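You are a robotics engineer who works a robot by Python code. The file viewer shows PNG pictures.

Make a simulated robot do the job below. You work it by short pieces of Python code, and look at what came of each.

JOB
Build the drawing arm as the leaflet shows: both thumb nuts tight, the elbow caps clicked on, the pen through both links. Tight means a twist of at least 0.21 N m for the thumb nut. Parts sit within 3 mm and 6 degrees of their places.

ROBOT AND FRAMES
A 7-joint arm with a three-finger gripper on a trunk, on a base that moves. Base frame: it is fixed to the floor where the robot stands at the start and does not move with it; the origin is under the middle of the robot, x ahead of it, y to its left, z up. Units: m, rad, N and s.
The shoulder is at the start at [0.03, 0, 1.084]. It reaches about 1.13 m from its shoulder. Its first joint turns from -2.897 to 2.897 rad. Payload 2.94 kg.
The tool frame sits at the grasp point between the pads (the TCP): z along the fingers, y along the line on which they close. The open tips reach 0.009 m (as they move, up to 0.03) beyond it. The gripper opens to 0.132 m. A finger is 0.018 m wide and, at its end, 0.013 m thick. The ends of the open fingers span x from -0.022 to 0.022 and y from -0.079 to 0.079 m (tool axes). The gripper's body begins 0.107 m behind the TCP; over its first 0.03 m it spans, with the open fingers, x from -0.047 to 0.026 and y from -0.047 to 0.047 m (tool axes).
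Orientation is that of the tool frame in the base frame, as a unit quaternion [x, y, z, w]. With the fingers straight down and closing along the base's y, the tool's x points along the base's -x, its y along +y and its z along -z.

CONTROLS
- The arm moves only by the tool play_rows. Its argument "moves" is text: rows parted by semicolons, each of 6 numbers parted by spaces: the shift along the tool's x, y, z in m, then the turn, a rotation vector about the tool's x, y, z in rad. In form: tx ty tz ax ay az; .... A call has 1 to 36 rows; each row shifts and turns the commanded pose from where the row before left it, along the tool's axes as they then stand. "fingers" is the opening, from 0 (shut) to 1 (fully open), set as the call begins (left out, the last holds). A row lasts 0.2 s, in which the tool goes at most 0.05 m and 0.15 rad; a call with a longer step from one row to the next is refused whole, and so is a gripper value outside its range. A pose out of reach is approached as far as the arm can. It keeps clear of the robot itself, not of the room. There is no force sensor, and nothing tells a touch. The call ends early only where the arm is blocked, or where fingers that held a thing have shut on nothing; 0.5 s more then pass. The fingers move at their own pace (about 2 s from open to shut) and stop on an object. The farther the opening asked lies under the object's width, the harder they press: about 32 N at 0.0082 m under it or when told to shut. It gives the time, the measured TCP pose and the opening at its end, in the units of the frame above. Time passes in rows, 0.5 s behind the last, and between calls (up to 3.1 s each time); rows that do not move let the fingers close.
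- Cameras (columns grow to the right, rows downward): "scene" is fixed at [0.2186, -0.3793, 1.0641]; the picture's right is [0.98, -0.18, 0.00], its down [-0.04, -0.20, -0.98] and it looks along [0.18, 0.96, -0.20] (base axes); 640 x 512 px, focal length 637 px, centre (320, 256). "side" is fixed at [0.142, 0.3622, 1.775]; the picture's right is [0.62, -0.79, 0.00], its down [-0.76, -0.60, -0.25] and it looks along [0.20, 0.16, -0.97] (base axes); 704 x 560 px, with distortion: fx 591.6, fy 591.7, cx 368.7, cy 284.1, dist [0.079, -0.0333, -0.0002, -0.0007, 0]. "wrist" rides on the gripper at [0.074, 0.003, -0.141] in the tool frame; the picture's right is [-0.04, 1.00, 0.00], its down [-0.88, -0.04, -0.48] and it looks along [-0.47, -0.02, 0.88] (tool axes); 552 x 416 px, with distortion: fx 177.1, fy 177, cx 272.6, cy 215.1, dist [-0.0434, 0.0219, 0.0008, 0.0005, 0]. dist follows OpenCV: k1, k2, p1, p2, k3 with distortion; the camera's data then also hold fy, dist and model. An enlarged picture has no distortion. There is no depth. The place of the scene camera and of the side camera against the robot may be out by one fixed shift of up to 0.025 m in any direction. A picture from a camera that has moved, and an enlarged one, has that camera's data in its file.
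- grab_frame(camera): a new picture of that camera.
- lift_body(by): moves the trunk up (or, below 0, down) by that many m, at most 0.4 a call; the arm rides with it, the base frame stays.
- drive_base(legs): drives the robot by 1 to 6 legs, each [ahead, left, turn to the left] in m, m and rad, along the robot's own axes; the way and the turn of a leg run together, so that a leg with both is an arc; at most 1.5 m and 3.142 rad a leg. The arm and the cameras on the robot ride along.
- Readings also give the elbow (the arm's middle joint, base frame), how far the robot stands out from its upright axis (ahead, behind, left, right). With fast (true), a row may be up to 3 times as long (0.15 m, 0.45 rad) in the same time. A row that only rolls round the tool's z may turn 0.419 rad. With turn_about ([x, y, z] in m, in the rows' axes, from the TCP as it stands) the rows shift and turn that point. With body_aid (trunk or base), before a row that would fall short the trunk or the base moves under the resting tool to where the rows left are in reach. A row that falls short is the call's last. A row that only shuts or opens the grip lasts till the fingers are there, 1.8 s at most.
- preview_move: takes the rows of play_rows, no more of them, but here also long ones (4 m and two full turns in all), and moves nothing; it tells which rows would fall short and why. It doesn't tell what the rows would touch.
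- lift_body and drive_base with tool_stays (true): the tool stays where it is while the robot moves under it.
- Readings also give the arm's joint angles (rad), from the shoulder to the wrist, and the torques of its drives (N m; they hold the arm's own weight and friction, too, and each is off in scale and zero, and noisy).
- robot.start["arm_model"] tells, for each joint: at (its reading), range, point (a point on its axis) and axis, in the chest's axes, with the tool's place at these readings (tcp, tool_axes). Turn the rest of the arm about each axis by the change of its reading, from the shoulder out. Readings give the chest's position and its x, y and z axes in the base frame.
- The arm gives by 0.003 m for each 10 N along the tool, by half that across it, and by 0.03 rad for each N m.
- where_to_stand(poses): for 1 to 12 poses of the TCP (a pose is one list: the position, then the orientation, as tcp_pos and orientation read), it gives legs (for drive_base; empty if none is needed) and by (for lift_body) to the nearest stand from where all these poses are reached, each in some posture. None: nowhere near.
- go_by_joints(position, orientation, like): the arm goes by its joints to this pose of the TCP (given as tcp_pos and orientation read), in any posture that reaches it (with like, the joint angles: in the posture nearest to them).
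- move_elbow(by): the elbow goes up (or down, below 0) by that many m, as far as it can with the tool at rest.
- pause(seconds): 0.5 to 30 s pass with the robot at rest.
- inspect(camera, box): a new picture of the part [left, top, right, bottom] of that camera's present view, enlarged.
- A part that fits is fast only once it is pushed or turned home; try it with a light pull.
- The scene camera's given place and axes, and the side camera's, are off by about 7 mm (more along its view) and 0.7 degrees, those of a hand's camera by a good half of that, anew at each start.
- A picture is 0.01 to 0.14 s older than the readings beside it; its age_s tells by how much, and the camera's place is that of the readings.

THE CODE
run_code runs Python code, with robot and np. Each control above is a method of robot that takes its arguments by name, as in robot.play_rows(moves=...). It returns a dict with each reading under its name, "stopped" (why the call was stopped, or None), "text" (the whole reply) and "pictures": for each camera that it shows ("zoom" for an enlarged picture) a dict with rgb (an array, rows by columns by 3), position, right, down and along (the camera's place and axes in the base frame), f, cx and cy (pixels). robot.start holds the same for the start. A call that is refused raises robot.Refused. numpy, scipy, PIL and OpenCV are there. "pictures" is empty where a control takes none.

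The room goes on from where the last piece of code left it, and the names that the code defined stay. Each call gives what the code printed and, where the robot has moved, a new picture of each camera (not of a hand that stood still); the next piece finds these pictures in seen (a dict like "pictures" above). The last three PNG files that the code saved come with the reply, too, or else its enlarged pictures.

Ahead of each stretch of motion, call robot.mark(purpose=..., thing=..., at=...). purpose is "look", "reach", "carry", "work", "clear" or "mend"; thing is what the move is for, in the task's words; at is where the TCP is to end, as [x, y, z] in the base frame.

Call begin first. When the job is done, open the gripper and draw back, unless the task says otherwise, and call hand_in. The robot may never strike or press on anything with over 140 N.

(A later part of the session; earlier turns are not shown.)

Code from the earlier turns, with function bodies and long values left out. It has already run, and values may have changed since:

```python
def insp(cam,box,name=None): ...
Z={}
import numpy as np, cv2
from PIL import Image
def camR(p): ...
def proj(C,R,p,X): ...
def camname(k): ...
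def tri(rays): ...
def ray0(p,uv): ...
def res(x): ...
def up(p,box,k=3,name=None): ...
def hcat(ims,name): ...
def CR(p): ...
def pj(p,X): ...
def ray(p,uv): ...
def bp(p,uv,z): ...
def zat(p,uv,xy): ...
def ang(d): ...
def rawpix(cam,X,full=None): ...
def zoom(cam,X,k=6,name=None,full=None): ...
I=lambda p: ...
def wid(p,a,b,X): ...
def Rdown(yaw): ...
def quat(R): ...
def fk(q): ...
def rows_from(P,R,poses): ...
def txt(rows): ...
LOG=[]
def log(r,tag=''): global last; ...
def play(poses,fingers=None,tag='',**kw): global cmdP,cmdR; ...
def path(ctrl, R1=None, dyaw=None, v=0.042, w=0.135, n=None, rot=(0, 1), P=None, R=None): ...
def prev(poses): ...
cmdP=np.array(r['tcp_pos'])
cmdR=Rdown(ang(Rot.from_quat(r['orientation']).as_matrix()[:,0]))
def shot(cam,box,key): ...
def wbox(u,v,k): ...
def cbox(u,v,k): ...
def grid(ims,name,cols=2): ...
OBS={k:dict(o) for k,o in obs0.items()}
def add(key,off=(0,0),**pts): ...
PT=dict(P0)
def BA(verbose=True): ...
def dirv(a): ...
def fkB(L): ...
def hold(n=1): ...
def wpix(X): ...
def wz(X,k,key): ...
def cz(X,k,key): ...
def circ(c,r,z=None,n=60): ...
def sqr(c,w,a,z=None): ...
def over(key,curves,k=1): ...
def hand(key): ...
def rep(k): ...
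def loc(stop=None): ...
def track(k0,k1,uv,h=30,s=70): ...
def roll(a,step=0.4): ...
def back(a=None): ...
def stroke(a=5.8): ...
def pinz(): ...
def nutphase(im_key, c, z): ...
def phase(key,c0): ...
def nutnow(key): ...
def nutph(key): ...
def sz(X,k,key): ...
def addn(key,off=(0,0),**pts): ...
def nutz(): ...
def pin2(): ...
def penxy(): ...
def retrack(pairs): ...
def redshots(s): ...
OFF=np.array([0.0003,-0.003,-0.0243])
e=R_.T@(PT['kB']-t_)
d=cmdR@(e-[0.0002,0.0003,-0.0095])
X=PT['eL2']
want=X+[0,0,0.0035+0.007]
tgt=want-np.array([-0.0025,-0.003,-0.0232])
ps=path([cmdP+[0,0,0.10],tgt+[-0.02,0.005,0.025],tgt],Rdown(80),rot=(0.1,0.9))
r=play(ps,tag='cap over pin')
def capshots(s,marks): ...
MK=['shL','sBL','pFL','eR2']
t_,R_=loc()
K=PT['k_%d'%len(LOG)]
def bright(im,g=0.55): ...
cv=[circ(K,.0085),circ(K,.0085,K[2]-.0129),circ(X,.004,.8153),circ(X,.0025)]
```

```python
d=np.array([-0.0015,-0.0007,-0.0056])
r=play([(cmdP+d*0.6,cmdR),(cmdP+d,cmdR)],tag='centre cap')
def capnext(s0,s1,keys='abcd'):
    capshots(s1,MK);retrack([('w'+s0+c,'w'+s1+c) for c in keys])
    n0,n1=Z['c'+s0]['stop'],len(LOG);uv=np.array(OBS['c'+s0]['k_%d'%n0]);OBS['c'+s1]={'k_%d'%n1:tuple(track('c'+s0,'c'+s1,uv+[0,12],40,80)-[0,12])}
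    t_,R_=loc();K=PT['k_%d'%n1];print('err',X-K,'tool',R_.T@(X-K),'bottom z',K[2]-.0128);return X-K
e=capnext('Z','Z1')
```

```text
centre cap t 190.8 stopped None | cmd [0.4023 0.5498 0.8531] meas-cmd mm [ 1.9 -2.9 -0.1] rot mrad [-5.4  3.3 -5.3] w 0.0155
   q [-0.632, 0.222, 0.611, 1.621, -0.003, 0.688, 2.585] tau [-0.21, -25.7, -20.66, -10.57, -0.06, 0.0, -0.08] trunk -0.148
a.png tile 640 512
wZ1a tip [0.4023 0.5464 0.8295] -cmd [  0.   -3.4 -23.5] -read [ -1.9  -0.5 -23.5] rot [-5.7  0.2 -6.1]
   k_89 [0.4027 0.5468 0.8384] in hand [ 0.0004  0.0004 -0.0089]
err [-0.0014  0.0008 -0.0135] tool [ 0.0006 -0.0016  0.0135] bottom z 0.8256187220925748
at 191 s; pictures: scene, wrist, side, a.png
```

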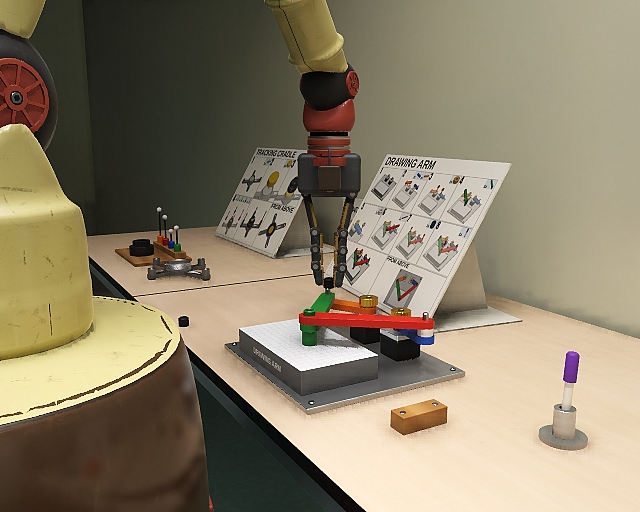

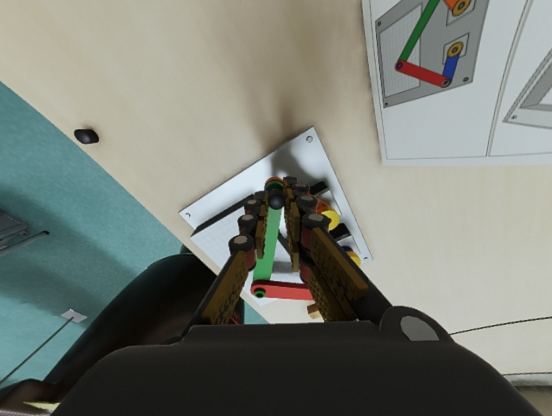

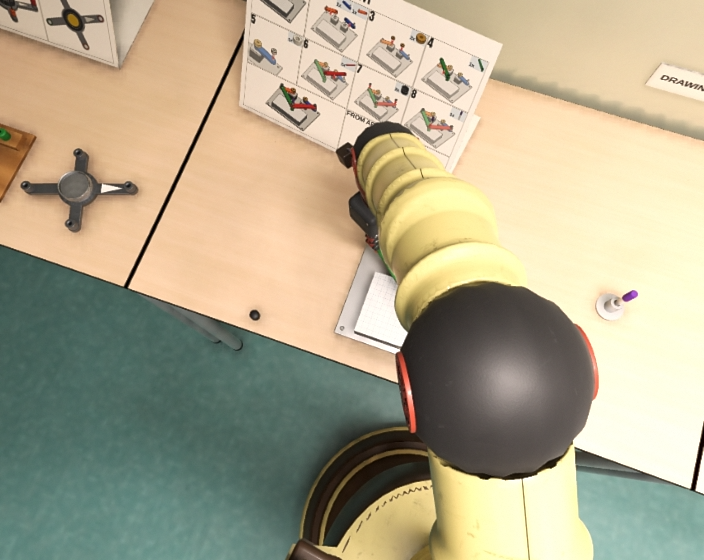

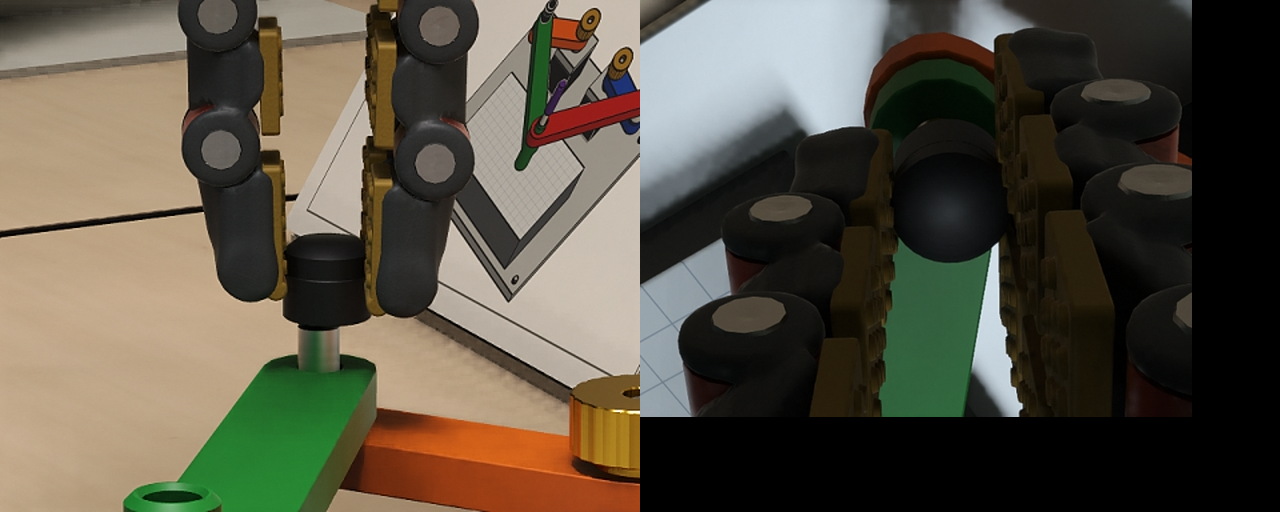

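```python
d=np.array([-0.0013,0.0008,0.0])
r=play([(cmdP+d,cmdR)],tag='centre cap')
e=capnext('Z1','Z2')
```

```text
centre cap t 191.3 stopped None | cmd [0.401  0.5506 0.8531] meas-cmd mm [ 1.6 -3.8  0.3] rot mrad [-5.4  3.3 -4. ] w 0.0155
   q [-0.635, 0.22, 0.611, 1.623, -0.003, 0.688, 2.588] tau [-0.77, -26.46, -21.01, -10.19, 0.12, 0.18, -0.08] trunk -0.148
a.png tile 640 512
wZ2a tip [0.4005 0.5468 0.8297] -cmd [ -0.4  -3.8 -23.3] -read [ -2.1   0.  -23.7] rot [-5.4 -0.8 -5.5]
   k_90 [0.4009 0.5471 0.8385] in hand [ 0.0003  0.0004 -0.0088]
err [ 0.0003  0.0004 -0.0135] tool [0.0005 0.0002 0.0135] bottom z 0.8256866702168487
at 191 s; pictures: scene, wrist, side, a.png
```

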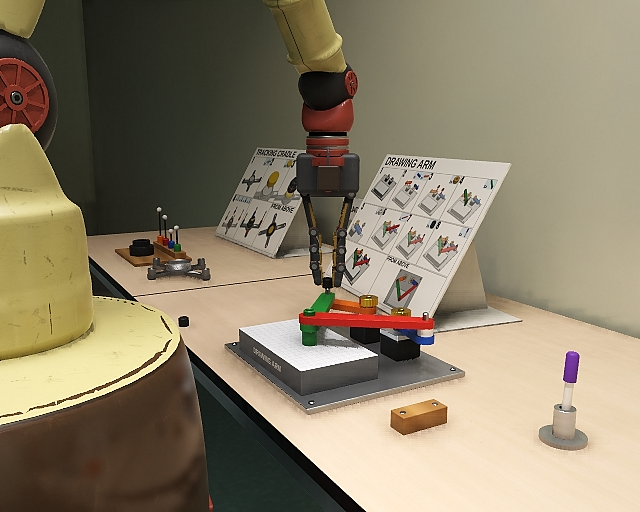

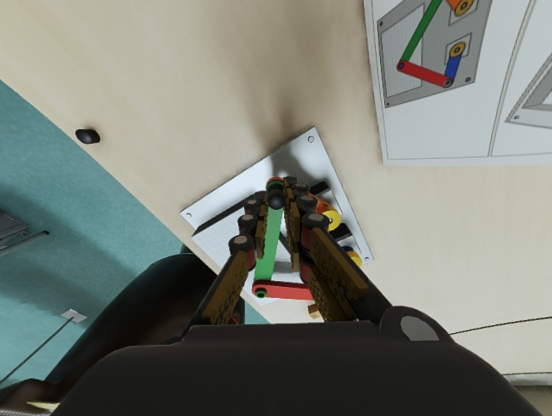

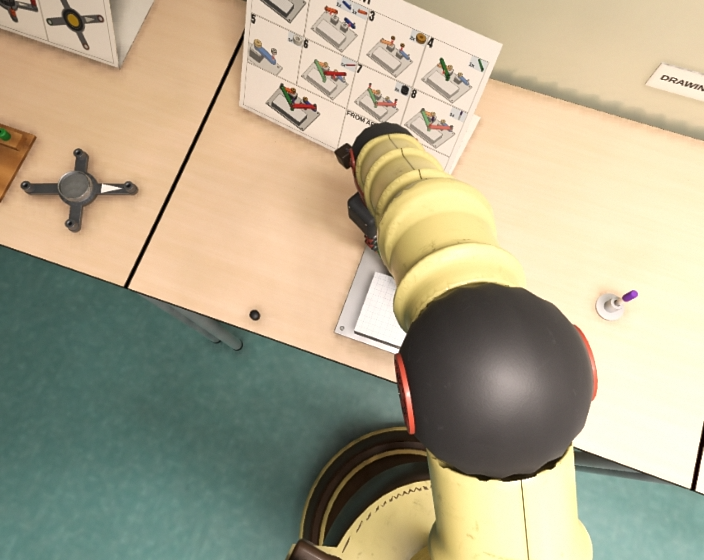

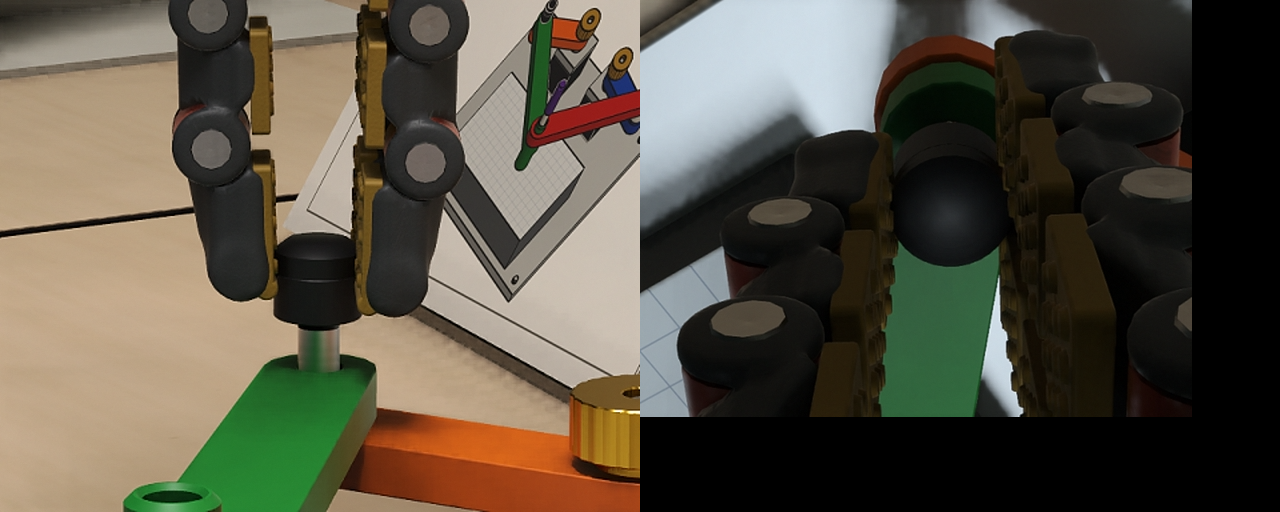

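```python
d=np.array([0.0003,0.0002,0.0])
r=play([(cmdP+d+[0,0,z],cmdR) for z in(-0.0015,-0.0035,-0.006)],tag='lower cap')
e=capnext('Z2','Z3')
```

```text
lower cap t 192.3 stopped None | cmd [0.4013 0.5508 0.8471] meas-cmd mm [ 1.3 -4.6 -0.5] rot mrad [-5.4  3.3 -4. ] w 0.0155
   q [-0.635, 0.23, 0.616, 1.62, -0.003, 0.677, 2.59] tau [-0.57, -26.8, -20.81, -10.32, 0.0, -0.01, -0.1] trunk -0.148
a.png tile 640 512
wZ3a tip [0.4007 0.5476 0.8229] -cmd [ -0.6  -3.2 -24.1] -read [ -1.9   1.4 -23.7] rot [-6.8 -0.7 -5.7]
   k_91 [0.4011 0.5479 0.8317] in hand [ 0.0003  0.0004 -0.0088]
err [ 0.0001 -0.0004 -0.0068] tool [-0.0003  0.0002  0.0068] bottom z 0.8189345725781965
at 192 s; pictures: scene, wrist, side, a.png
```

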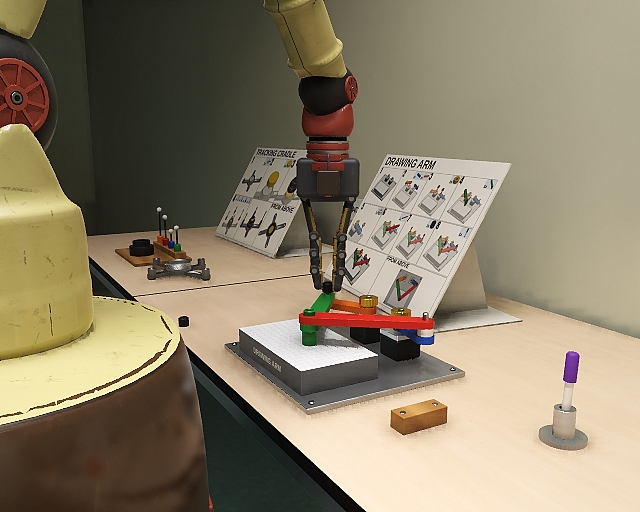

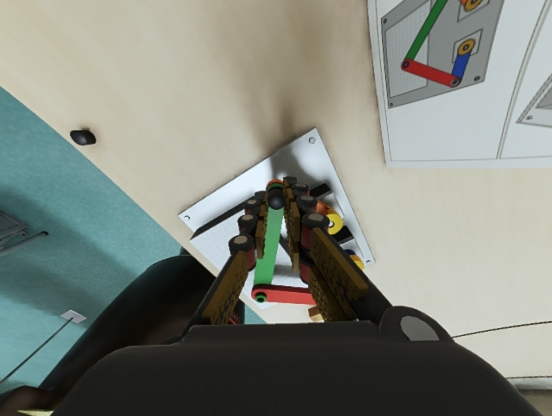

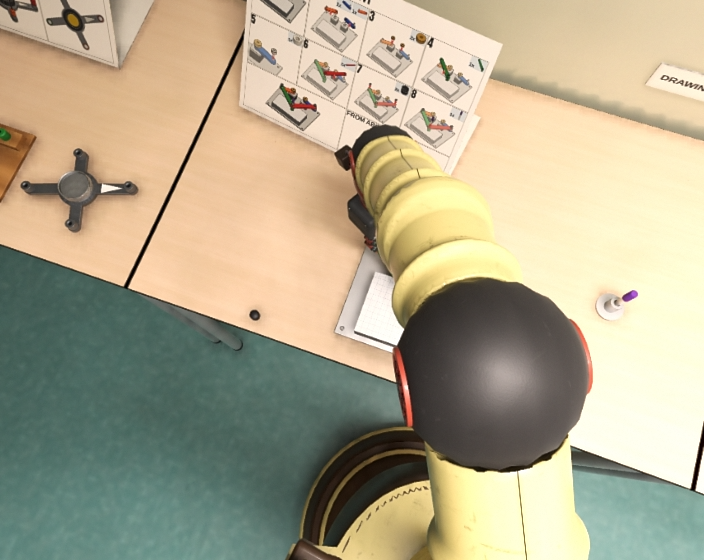

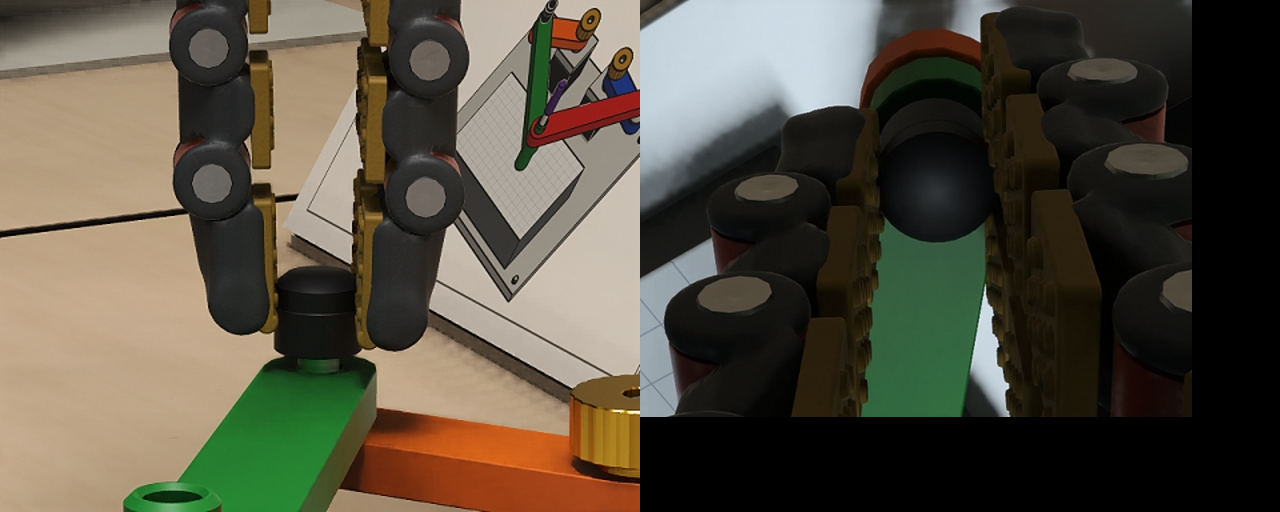

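```python
robot.mark(purpose='work',thing='elbow cap',at=(cmdP-[0,0,0.004]).tolist())
tau_free=np.array(last['joint torques']);cmd_free=cmdP.copy()
REF=dict(key='cZ3',cap=np.array(OBS['cZ3']['k_91']),hinge=(212,184),K=PT['k_91'].copy())
def capstate(key):
    im=cz(X+[0,0,0.012],8,key);k0=REF['key']
    u=track(k0,key,REF['cap']+[0,8],26,50)-[0,8];h=track(k0,key,REF['hinge'],30,60)
    zc=zat(Z[key],u,X)[2]-zat(Z[k0],REF['cap'],X)[2];zh=zat(Z[key],h,X)[2]-zat(Z[k0],REF['hinge'],X)[2]
    dt=np.array(last['joint torques'])-tau_free
    print('   cap bottom %.4f  cap moved %.2f  hand moved %.2f  order %.2f mm  dtau'%(REF['K'][2]-.0128+zc,zc*1e3,zh*1e3,(cmdP-cmd_free)[2]*1e3),dt.round(1));return im
r=play([(cmdP+[0,-0.0002,z],cmdR) for z in(-0.002,-0.004,-0.0057,-0.007)],tag='press cap')
bright(capstate('cZ4'),0.7).save('a.png')
```

```text
press cap t 193.1 stopped None | cmd [0.4013 0.5506 0.8401] meas-cmd mm [ 1.4 -3.7  4.4] rot mrad [-5.6  0.5 -6.8] w 0.0155
   q [-0.634, 0.232, 0.62, 1.62, -0.003, 0.67, 2.588] tau [-0.02, -20.97, -16.74, -8.25, 0.03, -0.01, -0.15] trunk -0.148
   cap bottom 0.8168  cap moved -2.09  hand moved -2.08  order -7.00 mm  dtau [ 0.5  5.8  4.1  2.1  0.   0.  -0. ]
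at 193 s; pictures: scene, wrist, side, a.png
```

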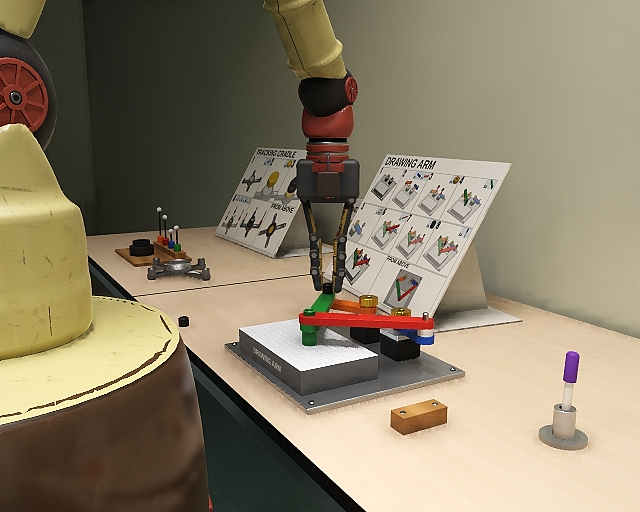

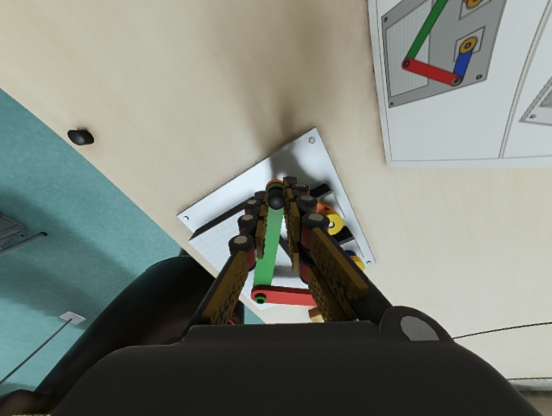

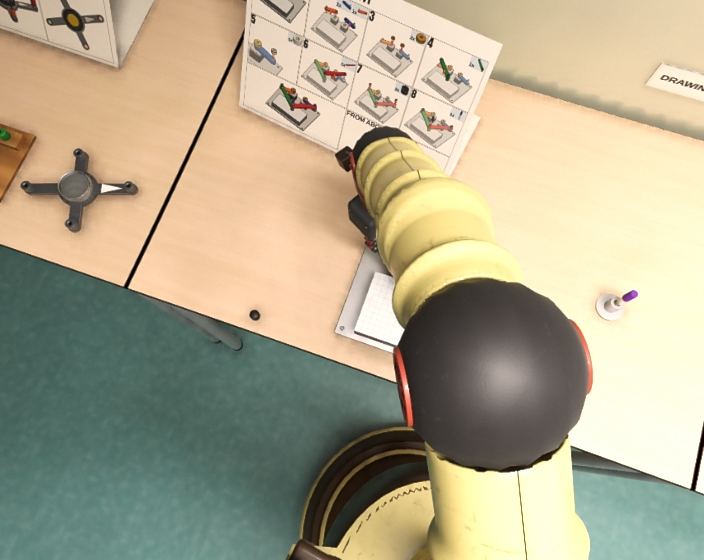

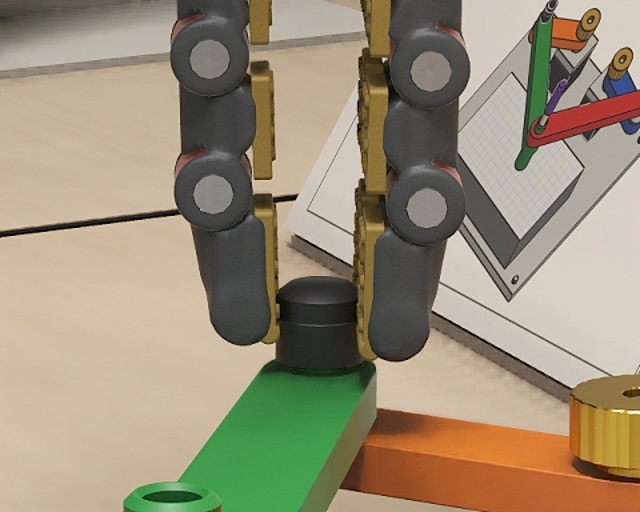

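```python
r=play([(cmdP+[0,0,z],cmdR) for z in(-0.002,-0.0038)],tag='press cap')
bright(capstate('cZ5'),0.7).save('a.png')
```

```text
press cap t 193.8 stopped None | cmd [0.4013 0.5506 0.8363] meas-cmd mm [ 1.4 -2.9  6.9] rot mrad [-5.6  0.5 -6.8] w 0.0155
   q [-0.635, 0.237, 0.62, 1.614, -0.005, 0.67, 2.59] tau [-0.66, -18.0, -14.95, -7.65, 0.0, -0.59, -0.06] trunk -0.148
   cap bottom 0.8160  cap moved -2.95  hand moved -2.98  order -10.80 mm  dtau [-0.1  8.8  5.9  2.7  0.  -0.6  0. ]
at 194 s; pictures: scene, wrist, side, a.png
```

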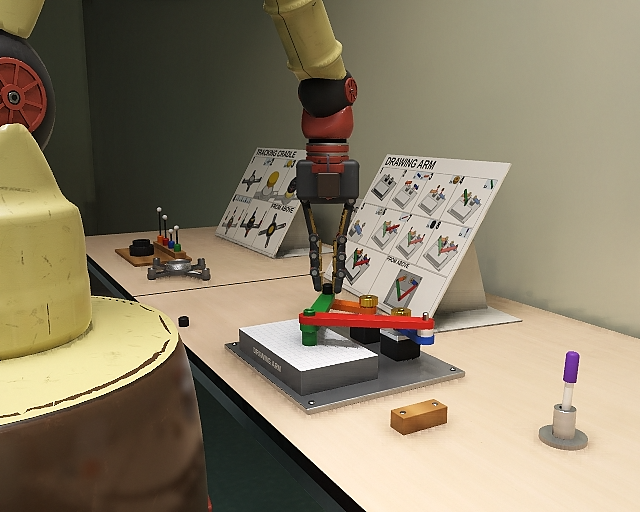

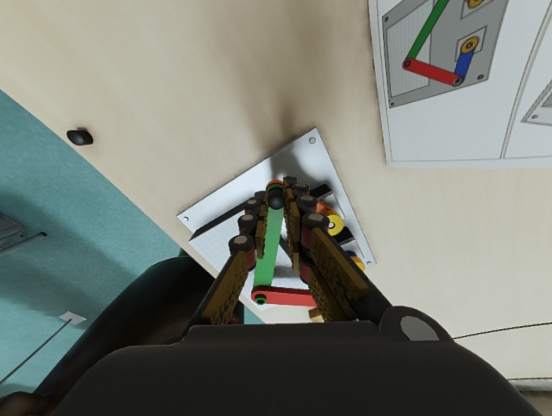

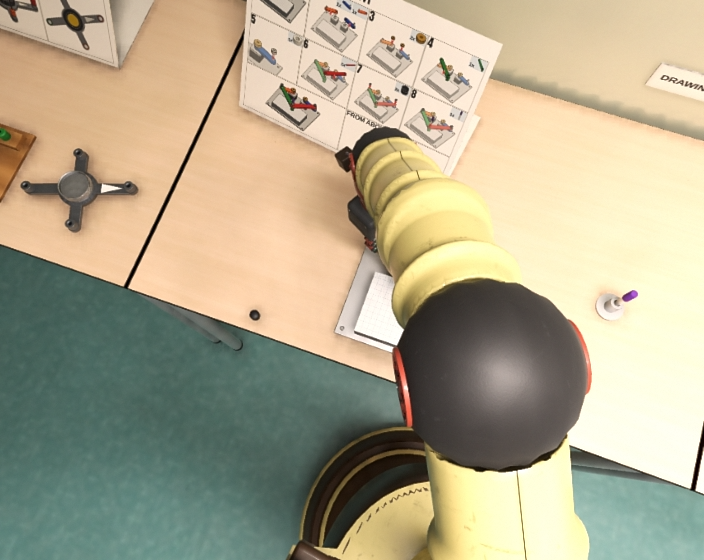

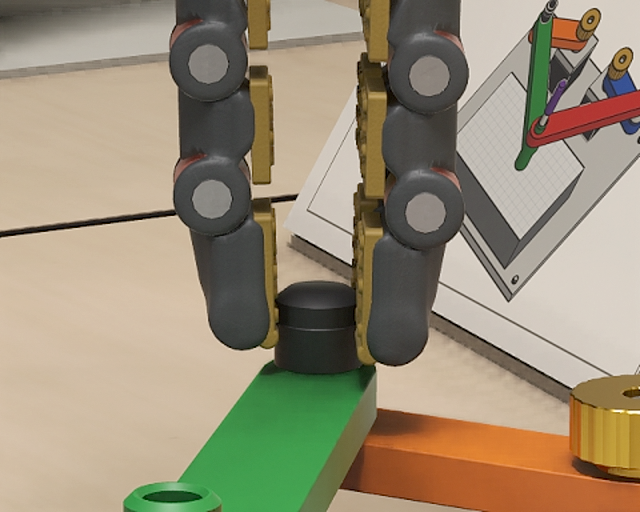

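```python
r=play([(cmdP+[0,0,z],cmdR) for z in(0.004,0.008,0.0105)],tag='pull cap')
bright(capstate('cZ6'),0.7).save('a.png')
```

```text
pull cap t 194.6 stopped None | cmd [0.4013 0.5506 0.8468] meas-cmd mm [ 1.5 -2.9 -3.5] rot mrad [-5.6  0.5 -6.8] w 0.0155
   q [-0.634, 0.23, 0.62, 1.623, -0.002, 0.67, 2.587] tau [1.2, -29.67, -22.81, -10.78, -0.42, 0.83, -0.08] trunk -0.148
   cap bottom 0.8160  cap moved -2.90  hand moved -2.85  order -0.30 mm  dtau [ 1.8 -2.9 -2.  -0.5 -0.4  0.8  0. ]
at 195 s; pictures: scene, wrist, side, a.png
```

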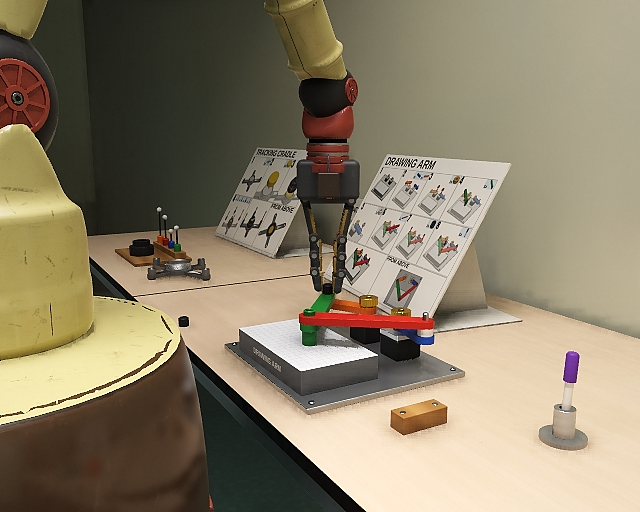

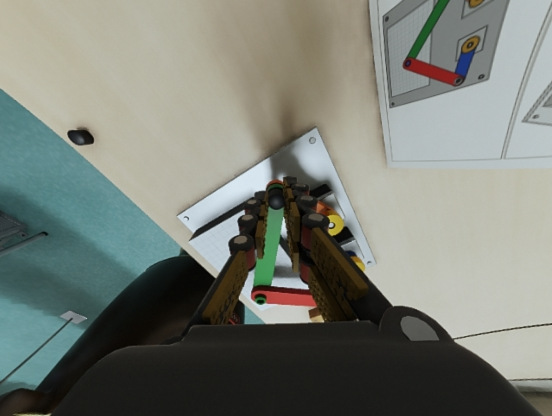

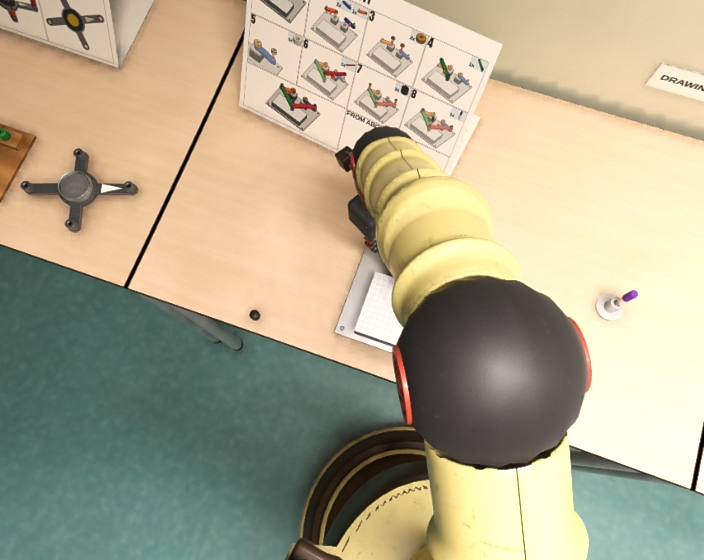

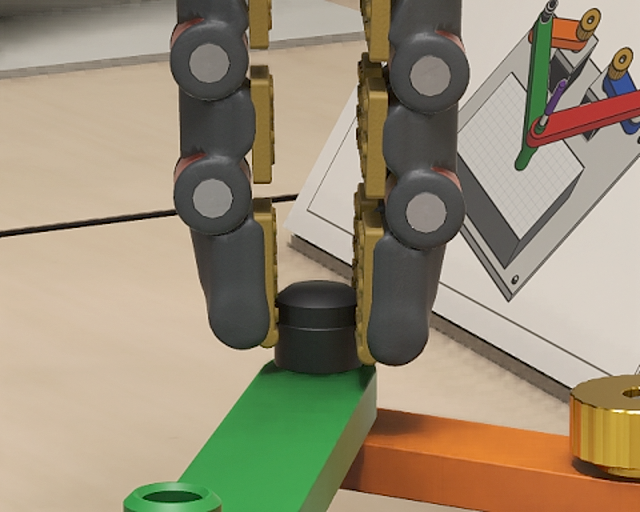

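```python
robot.mark(purpose='clear',thing='elbow cap',at=(cmdP+[0,0,0.025]).tolist())
r=play(hold(),fingers=0.034/0.132,tag='release cap')
OFF=np.array([0.0003,-0.003,-0.0240])
want=PT['kA'].copy();want[2]=0.7497
tgt=want-OFF
robot.mark(purpose='reach',thing='elbow cap',at=tgt.tolist())
ps=path([cmdP+[0,0,0.025],cmdP+[-0.005,0.002,0.04],[0.20,0.642,0.865],tgt+[0,0,0.035],tgt],Rdown(99),rot=(0.12,0.85));prev(ps)
r=play(ps,tag='to cap A')
grid([cz(want+[0,0,0.025],6.4,'cX2'),wz(want+[0,0,0.02],5,'wX2a')],'a.png')
grid([wz(PT['sBL'],5,'wX2c'),wz(PT['sFL'],5,'wX2d')],'c.png')
```

```text
release cap t 195.6 stopped None | cmd [0.4013 0.5506 0.8468] meas-cmd mm [ 1.  -3.3  1. ] rot mrad [-6.9  2.  -5.3] w 0.034
   q [-0.635, 0.229, 0.616, 1.621, -0.002, 0.679, 2.588] tau [-0.18, -25.93, -20.88, -10.72, -0.01, 0.08, -0.08] trunk -0.148
11 every row is in reach
to cap A t 198.3 stopped None | cmd [0.1793 0.6542 0.7737] meas-cmd mm [ 2.7 -2.7 -1.3] rot mrad [-5.9  2.4 -7. ] w 0.034
   q [-1.098, 0.304, 0.689, 1.62, -0.002, 0.529, 2.721] tau [0.01, -26.59, -20.14, -9.21, 0.12, 0.02, -0.15] trunk -0.148
a.png tile 640 512
c.png tile 552 417
at 198 s; pictures: scene, wrist, side, a.png, c.png
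```

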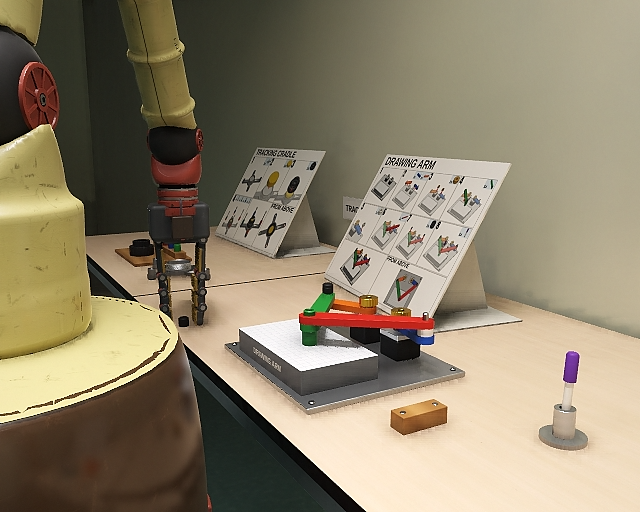

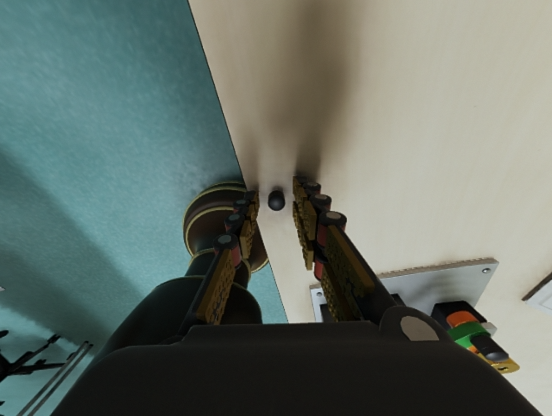

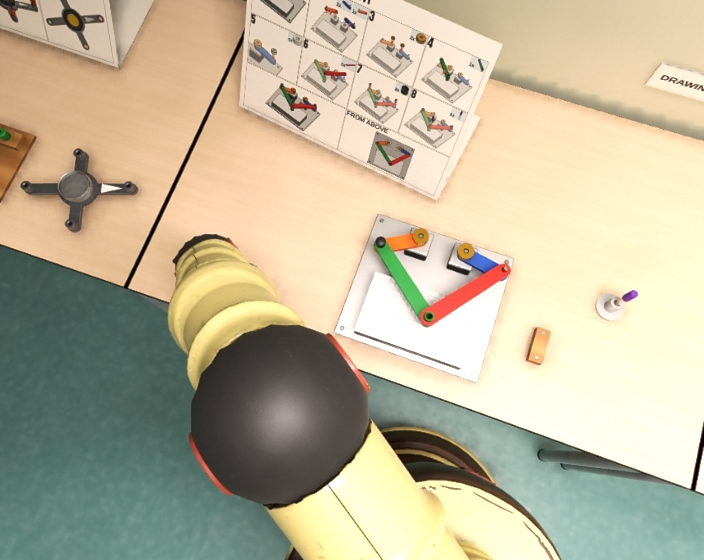

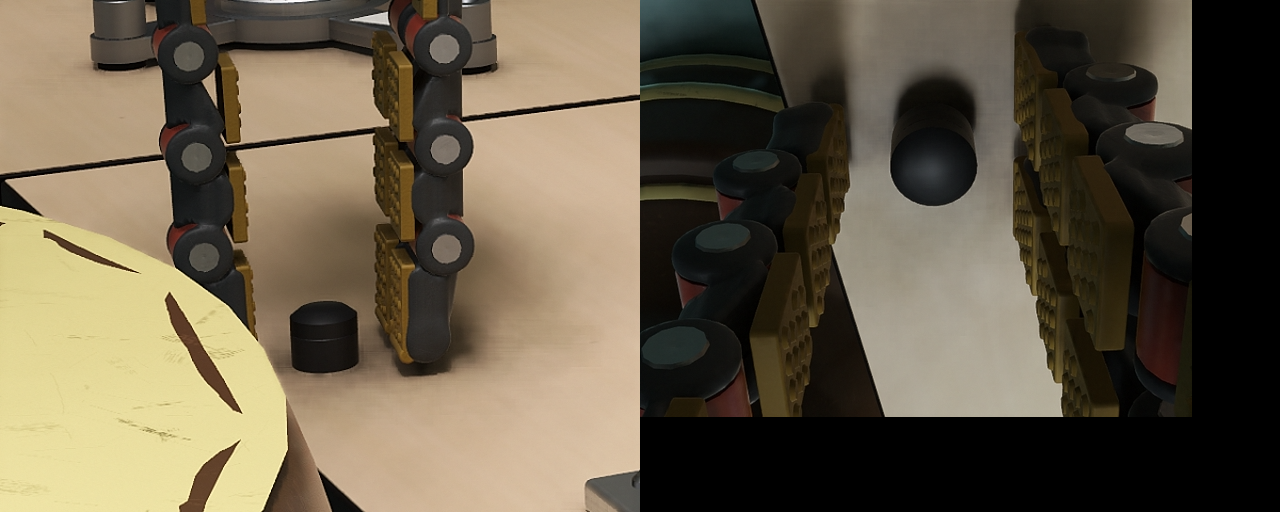

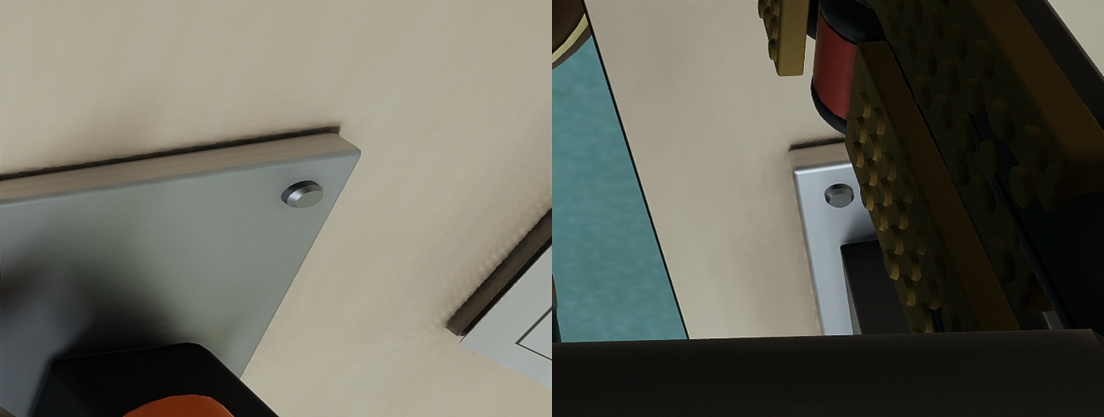

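```python
addn('wX2a',(640,0),kA=(934,166.5));addn('wX2c',sBL=(306,197.5));addn('wX2d',(552,0),sFL=(840,200))
t_,R_=loc();e=R_.T@(PT['kA']-t_);print(e)
d=cmdR@(e-[0.0002,0.0003,-0.009]);assert np.linalg.norm(d)<0.004
r=play([(cmdP+d,cmdR)]*5,fingers=0.0,tag='close cap A')
assert 0.012<r['gripper_width']<0.021
X=PT['eR2'];want=X+[0,0,0.0038+0.007]
tgt=want-np.array([-0.0020,-0.0042,-0.0224])
robot.mark(purpose='carry',thing='elbow cap',at=(tgt-[0,0,0.016]).tolist())
ps=path([cmdP+[0,0,0.11],[0.35,0.49,0.90],tgt+[-0.01,0.01,0.025],tgt],Rdown(71),rot=(0.1,0.9));prev(ps)
r=play(ps,tag='cap over pin')
MK=['shR','sBR','pFR','shL']
grid(capshots('Y0',MK),'b.png')
```

```text
wX2a tip [0.1788 0.6521 0.7496] -cmd [ -0.5  -2.1 -24.1] -read [ -3.2   0.6 -22.8] rot [-3.4 -1.  -7.7]
[-0.001   0.0007 -0.0088]
close cap A t 199.3 stopped None | cmd [0.1798 0.653  0.7735] meas-cmd mm [ 2.4 -2.5 -0.7] rot mrad [-7.2  0.9 -7. ] w 0.0156
   q [-1.098, 0.304, 0.689, 1.62, 0.0, 0.531, 2.719] tau [-0.27, -26.61, -20.2, -9.06, 0.02, 0.1, -0.14] trunk -0.148
15 every row is in reach
cap over pin t 202.9 stopped None | cmd [0.4914 0.3609 0.8683] meas-cmd mm [-1.1 -4.2 -0.1] rot mrad [-4.   2.1 -6.6] w 0.0156
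   q [-0.237, 0.11, 0.628, 1.738, -0.003, 0.663, 2.349] tau [0.07, -23.79, -20.26, -10.35, 0.14, 0.15, -0.16] trunk -0.148
a.png tile 640 512
b.png tile 552 417
at 203 s; pictures: scene, wrist, side, a.png, b.png
```

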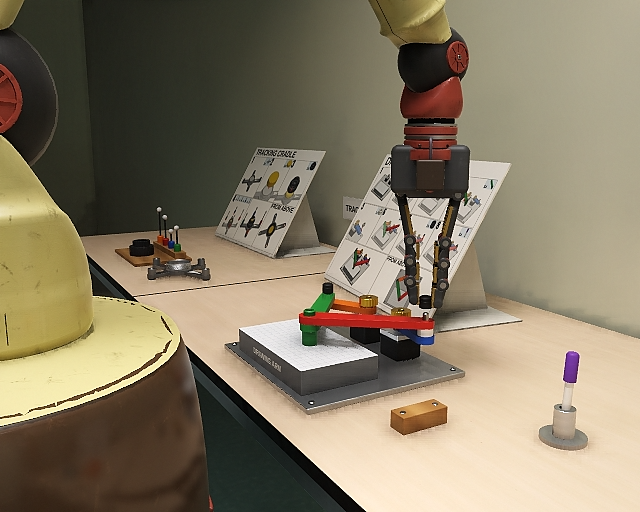

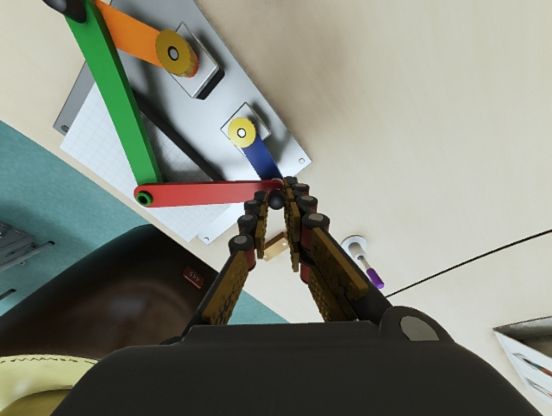

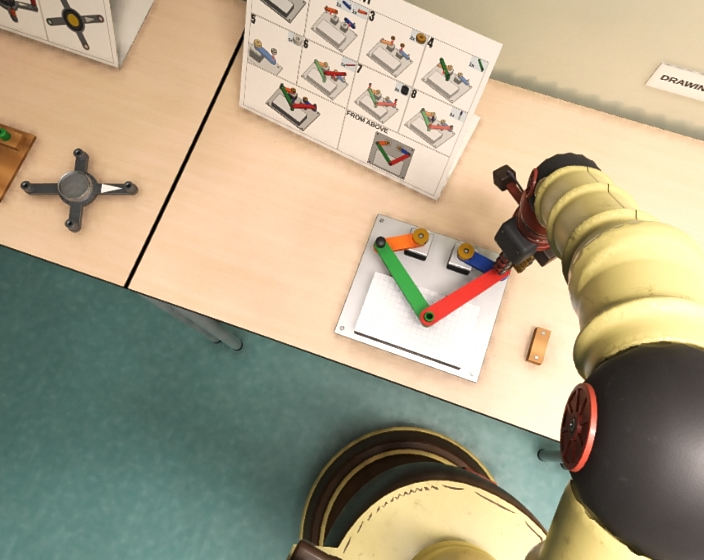

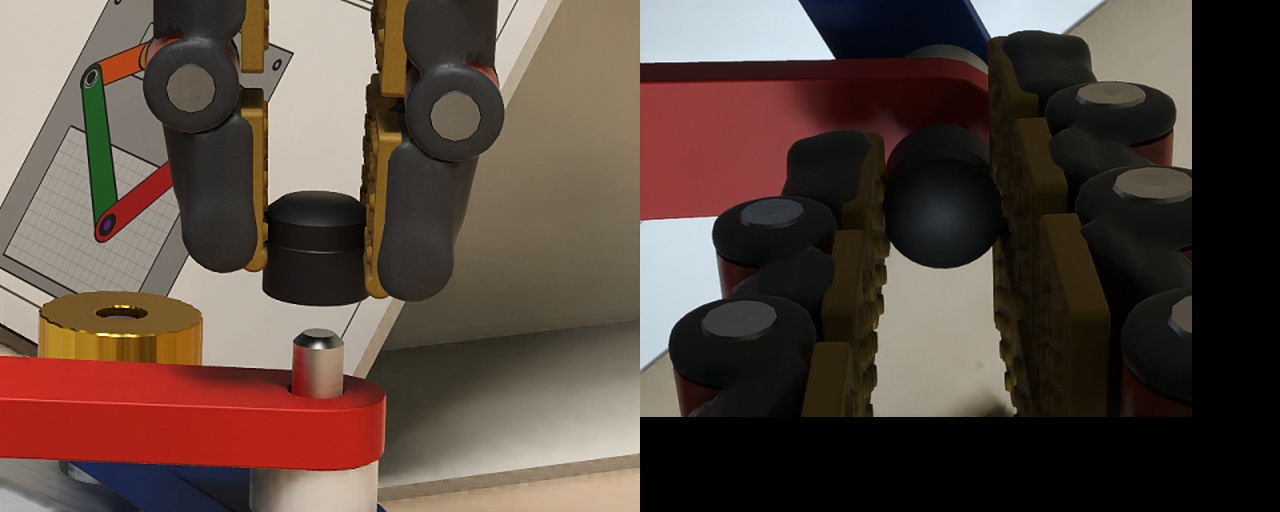

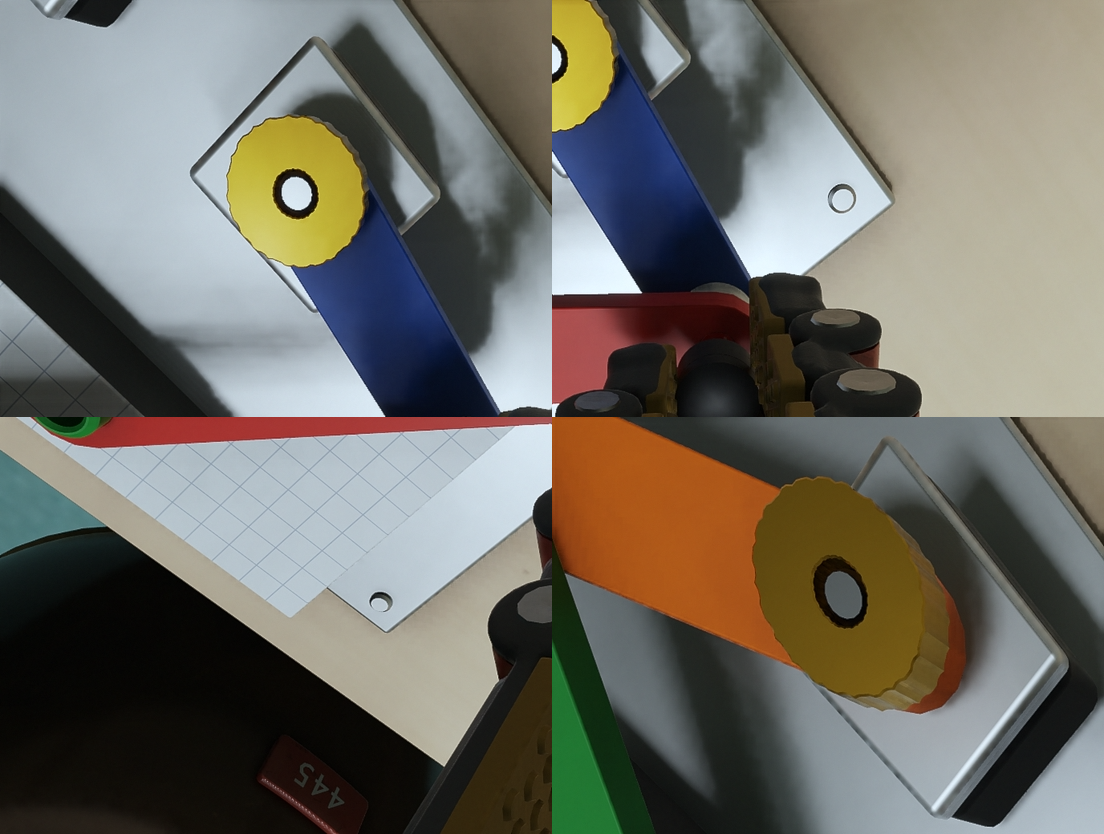

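```python
addn('wY0a',(640,0),k_=(943,213));addn('cY0',k_=(317,212));addn('wY0b',shR=(296.3,193.5));addn('wY0c',(552,0),sBR=(842.3,199.5));addn('wY0d',(0,417),sFR=(379.5,605),pFR=(291.5,617.5));addn('wY0e',(552,417),shL=(843,595))
t_,R_=loc();K=PT['k_%d'%len(LOG)];print(X-K,R_.T@(X-K),pj(Z['cY0'],X))
cv=[circ(K,.0085),circ(K,.0085,K[2]-.0128),circ(X,.004,.8255),circ(X,.0025)]
grid([bright(over('cY0',cv,3).crop((720,540,1200,1140))),bright(over('wY0a',cv,3).crop((680,280,1160,880)))],'a.png')
```

```text
res wY0d pFR [-1.3  0.2]
wY0a tip [0.4888 0.3579 0.8447] -cmd [ -2.6  -3.  -23.6] -read [ -1.5   1.2 -23.5] rot [-4.  -1.3 -6.5]
   k_98 [0.4893 0.3583 0.8543] in hand [ 0.0005  0.0003 -0.0096]
[ 0.0001 -0.0016 -0.0193] [-0.0014  0.0006  0.0193] [[318.1632 332.2817]]
a.png tile 480 600
at 203 s; pictures: a.png
```

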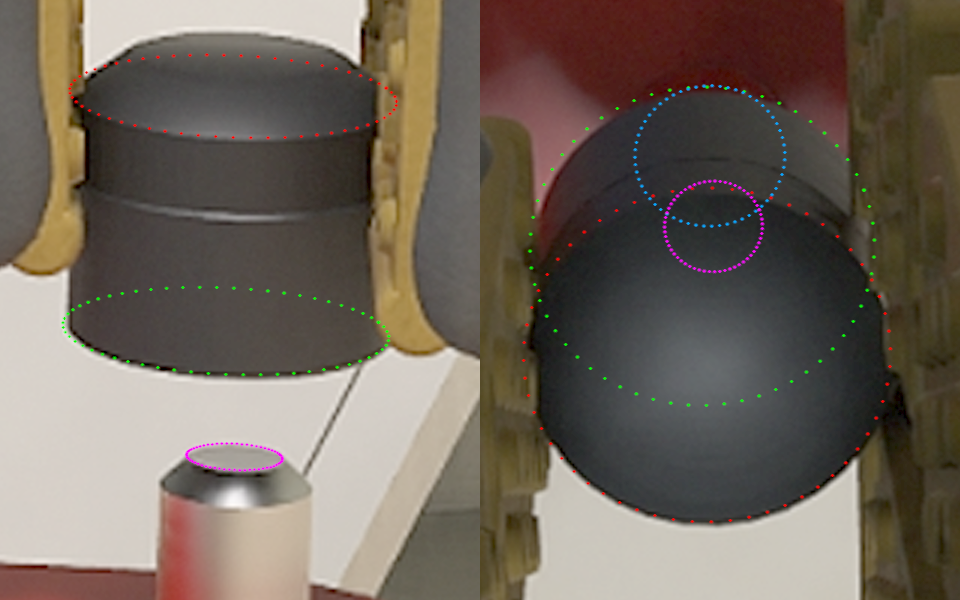

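```python
d=np.array([0.0,-0.0015,-0.0050])
r=play([(cmdP+d*0.6,cmdR),(cmdP+d,cmdR)],tag='centre cap')
e=capnext('Y0','Y1','abcde');s='Y1'
if np.linalg.norm(e[:2])>0.0008:
    r=play([(cmdP+[e[0]*0.9,e[1]*0.9,0],cmdR)],tag='centre cap');e=capnext('Y1','Y2','abcde');s='Y2'
if np.linalg.norm(e[:2])<=0.0008:
    d=np.r_[e[:2]*0.7,0]
    r=play([(cmdP+d+[0,0,z],cmdR) for z in(-0.0015,-0.0035,-0.006)],tag='lower cap');e=capnext(s,'Y3','abcde')
```

```text
centre cap t 203.6 stopped None | cmd [0.4914 0.3594 0.8633] meas-cmd mm [ 1.4 -3.2 -0.4] rot mrad [-4.   2.1 -6.6] w 0.0156
   q [-0.232, 0.117, 0.634, 1.737, -0.003, 0.654, 2.346] tau [-0.16, -23.75, -20.02, -10.17, 0.05, 0.03, -0.08] trunk -0.148
a.png tile 640 512
  res wY1d sFR [ 1.3 -0.3]
wY1a tip [0.4898 0.3562 0.8396] -cmd [ -1.6  -3.2 -23.7] -read [ -3.   -0.  -23.3] rot [-4.8 -0.7 -7.7]
   k_99 [0.4903 0.3565 0.8492] in hand [ 0.0005  0.0003 -0.0096]
err [-0.0009  0.0002 -0.0141] tool [-0.0001 -0.0009  0.0141] bottom z 0.8363706232852884
centre cap t 203.9 stopped None | cmd [0.4906 0.3595 0.8633] meas-cmd mm [ 2.  -3.4 -0.1] rot mrad [-4.   2.1 -6.6] w 0.0156
   q [-0.234, 0.115, 0.634, 1.737, -0.003, 0.654, 2.346] tau [-0.5, -23.25, -19.93, -10.3, 0.0, 0.12, -0.09] trunk -0.148
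a.png tile 640 512
  res wY2d sFR [ 1.3 -0.3]
wY2a tip [0.4897 0.3561 0.8398] -cmd [ -0.8  -3.4 -23.5] -read [ -2.9   0.  -23.4] rot [-4.8 -1.3 -7.8]
   k_100 [0.4902 0.3565 0.8494] in hand [ 0.0005  0.0003 -0.0096]
err [-0.0008  0.0002 -0.0143] tool [-0.0001 -0.0009  0.0143] bottom z 0.8366077730159405
at 204 s; pictures: scene, wrist, side, a.png
```

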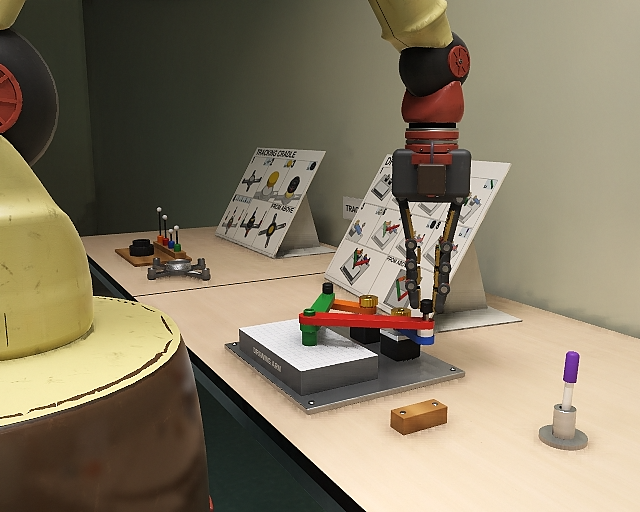

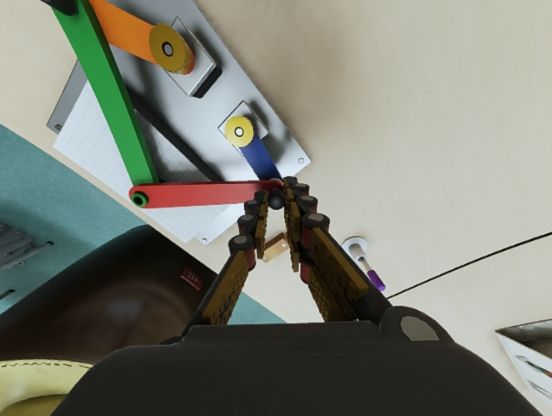

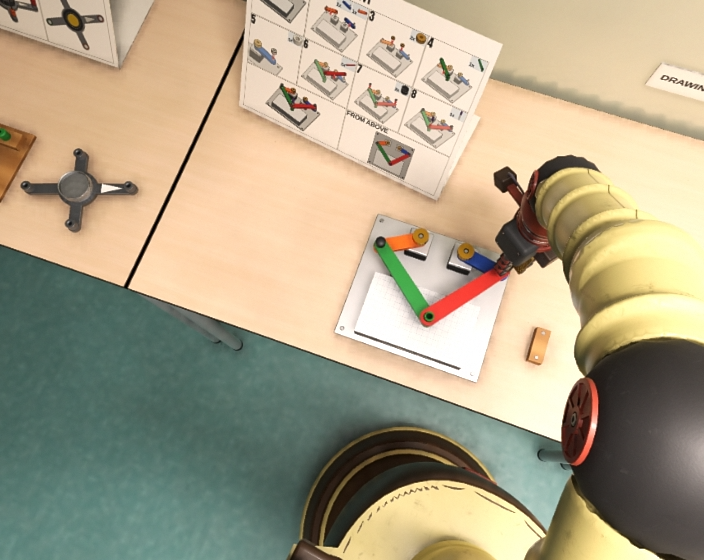

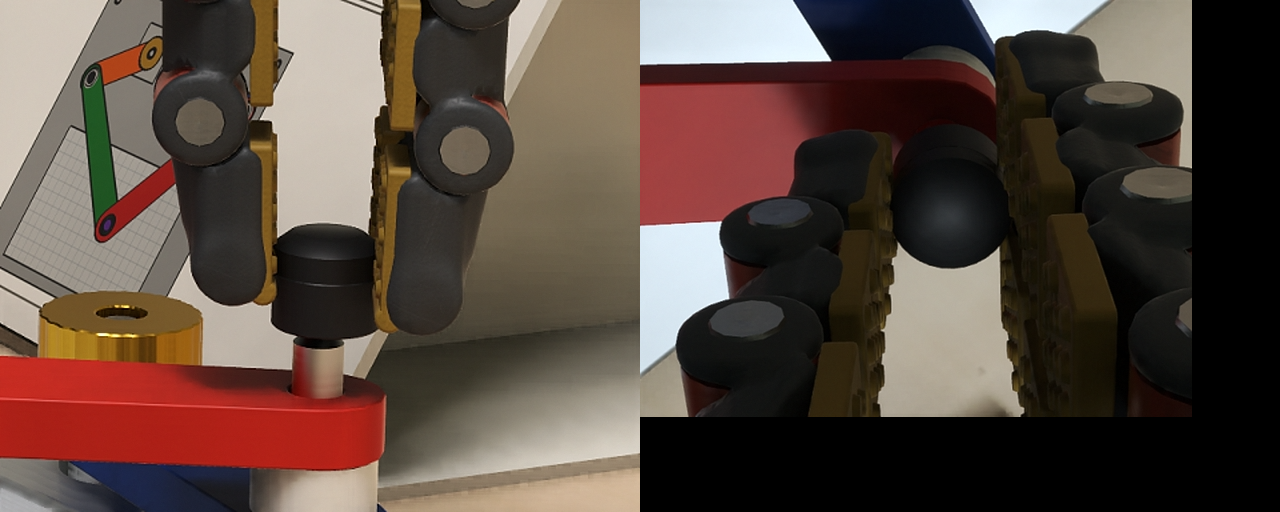

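```python
d=np.array([-0.0006,0.0001,0])
r=play([(cmdP+d+[0,0,z],cmdR) for z in(-0.0012,-0.003,-0.005,-0.007)],tag='lower cap');e=capnext('Y2','Y3','abcde')
```

```text
lower cap t 205.2 stopped None | cmd [0.49   0.3596 0.8563] meas-cmd mm [ 0.5 -4.2  1. ] rot mrad [-1.2  1.6 -6.6] w 0.0156
   q [-0.232, 0.122, 0.641, 1.738, 0.0, 0.639, 2.34] tau [1.37, -23.05, -18.82, -8.8, -0.28, 0.37, -0.17] trunk -0.148
a.png tile 640 512
  res wY3d sFR [ 1.1 -0.2]
  res wY3d pFR [-1.1  0.2]
wY3a tip [0.489  0.3561 0.8335] -cmd [ -1.   -3.5 -22.8] -read [ -1.5   0.7 -23.8] rot [-2.2 -1.1 -7.2]
   k_101 [0.4894 0.3565 0.8431] in hand [ 0.0005  0.0003 -0.0096]
err [-0.      0.0002 -0.0081] tool [ 0.0002 -0.0001  0.0081] bottom z 0.8303404662787345
at 205 s; pictures: scene, wrist, side, a.png
```

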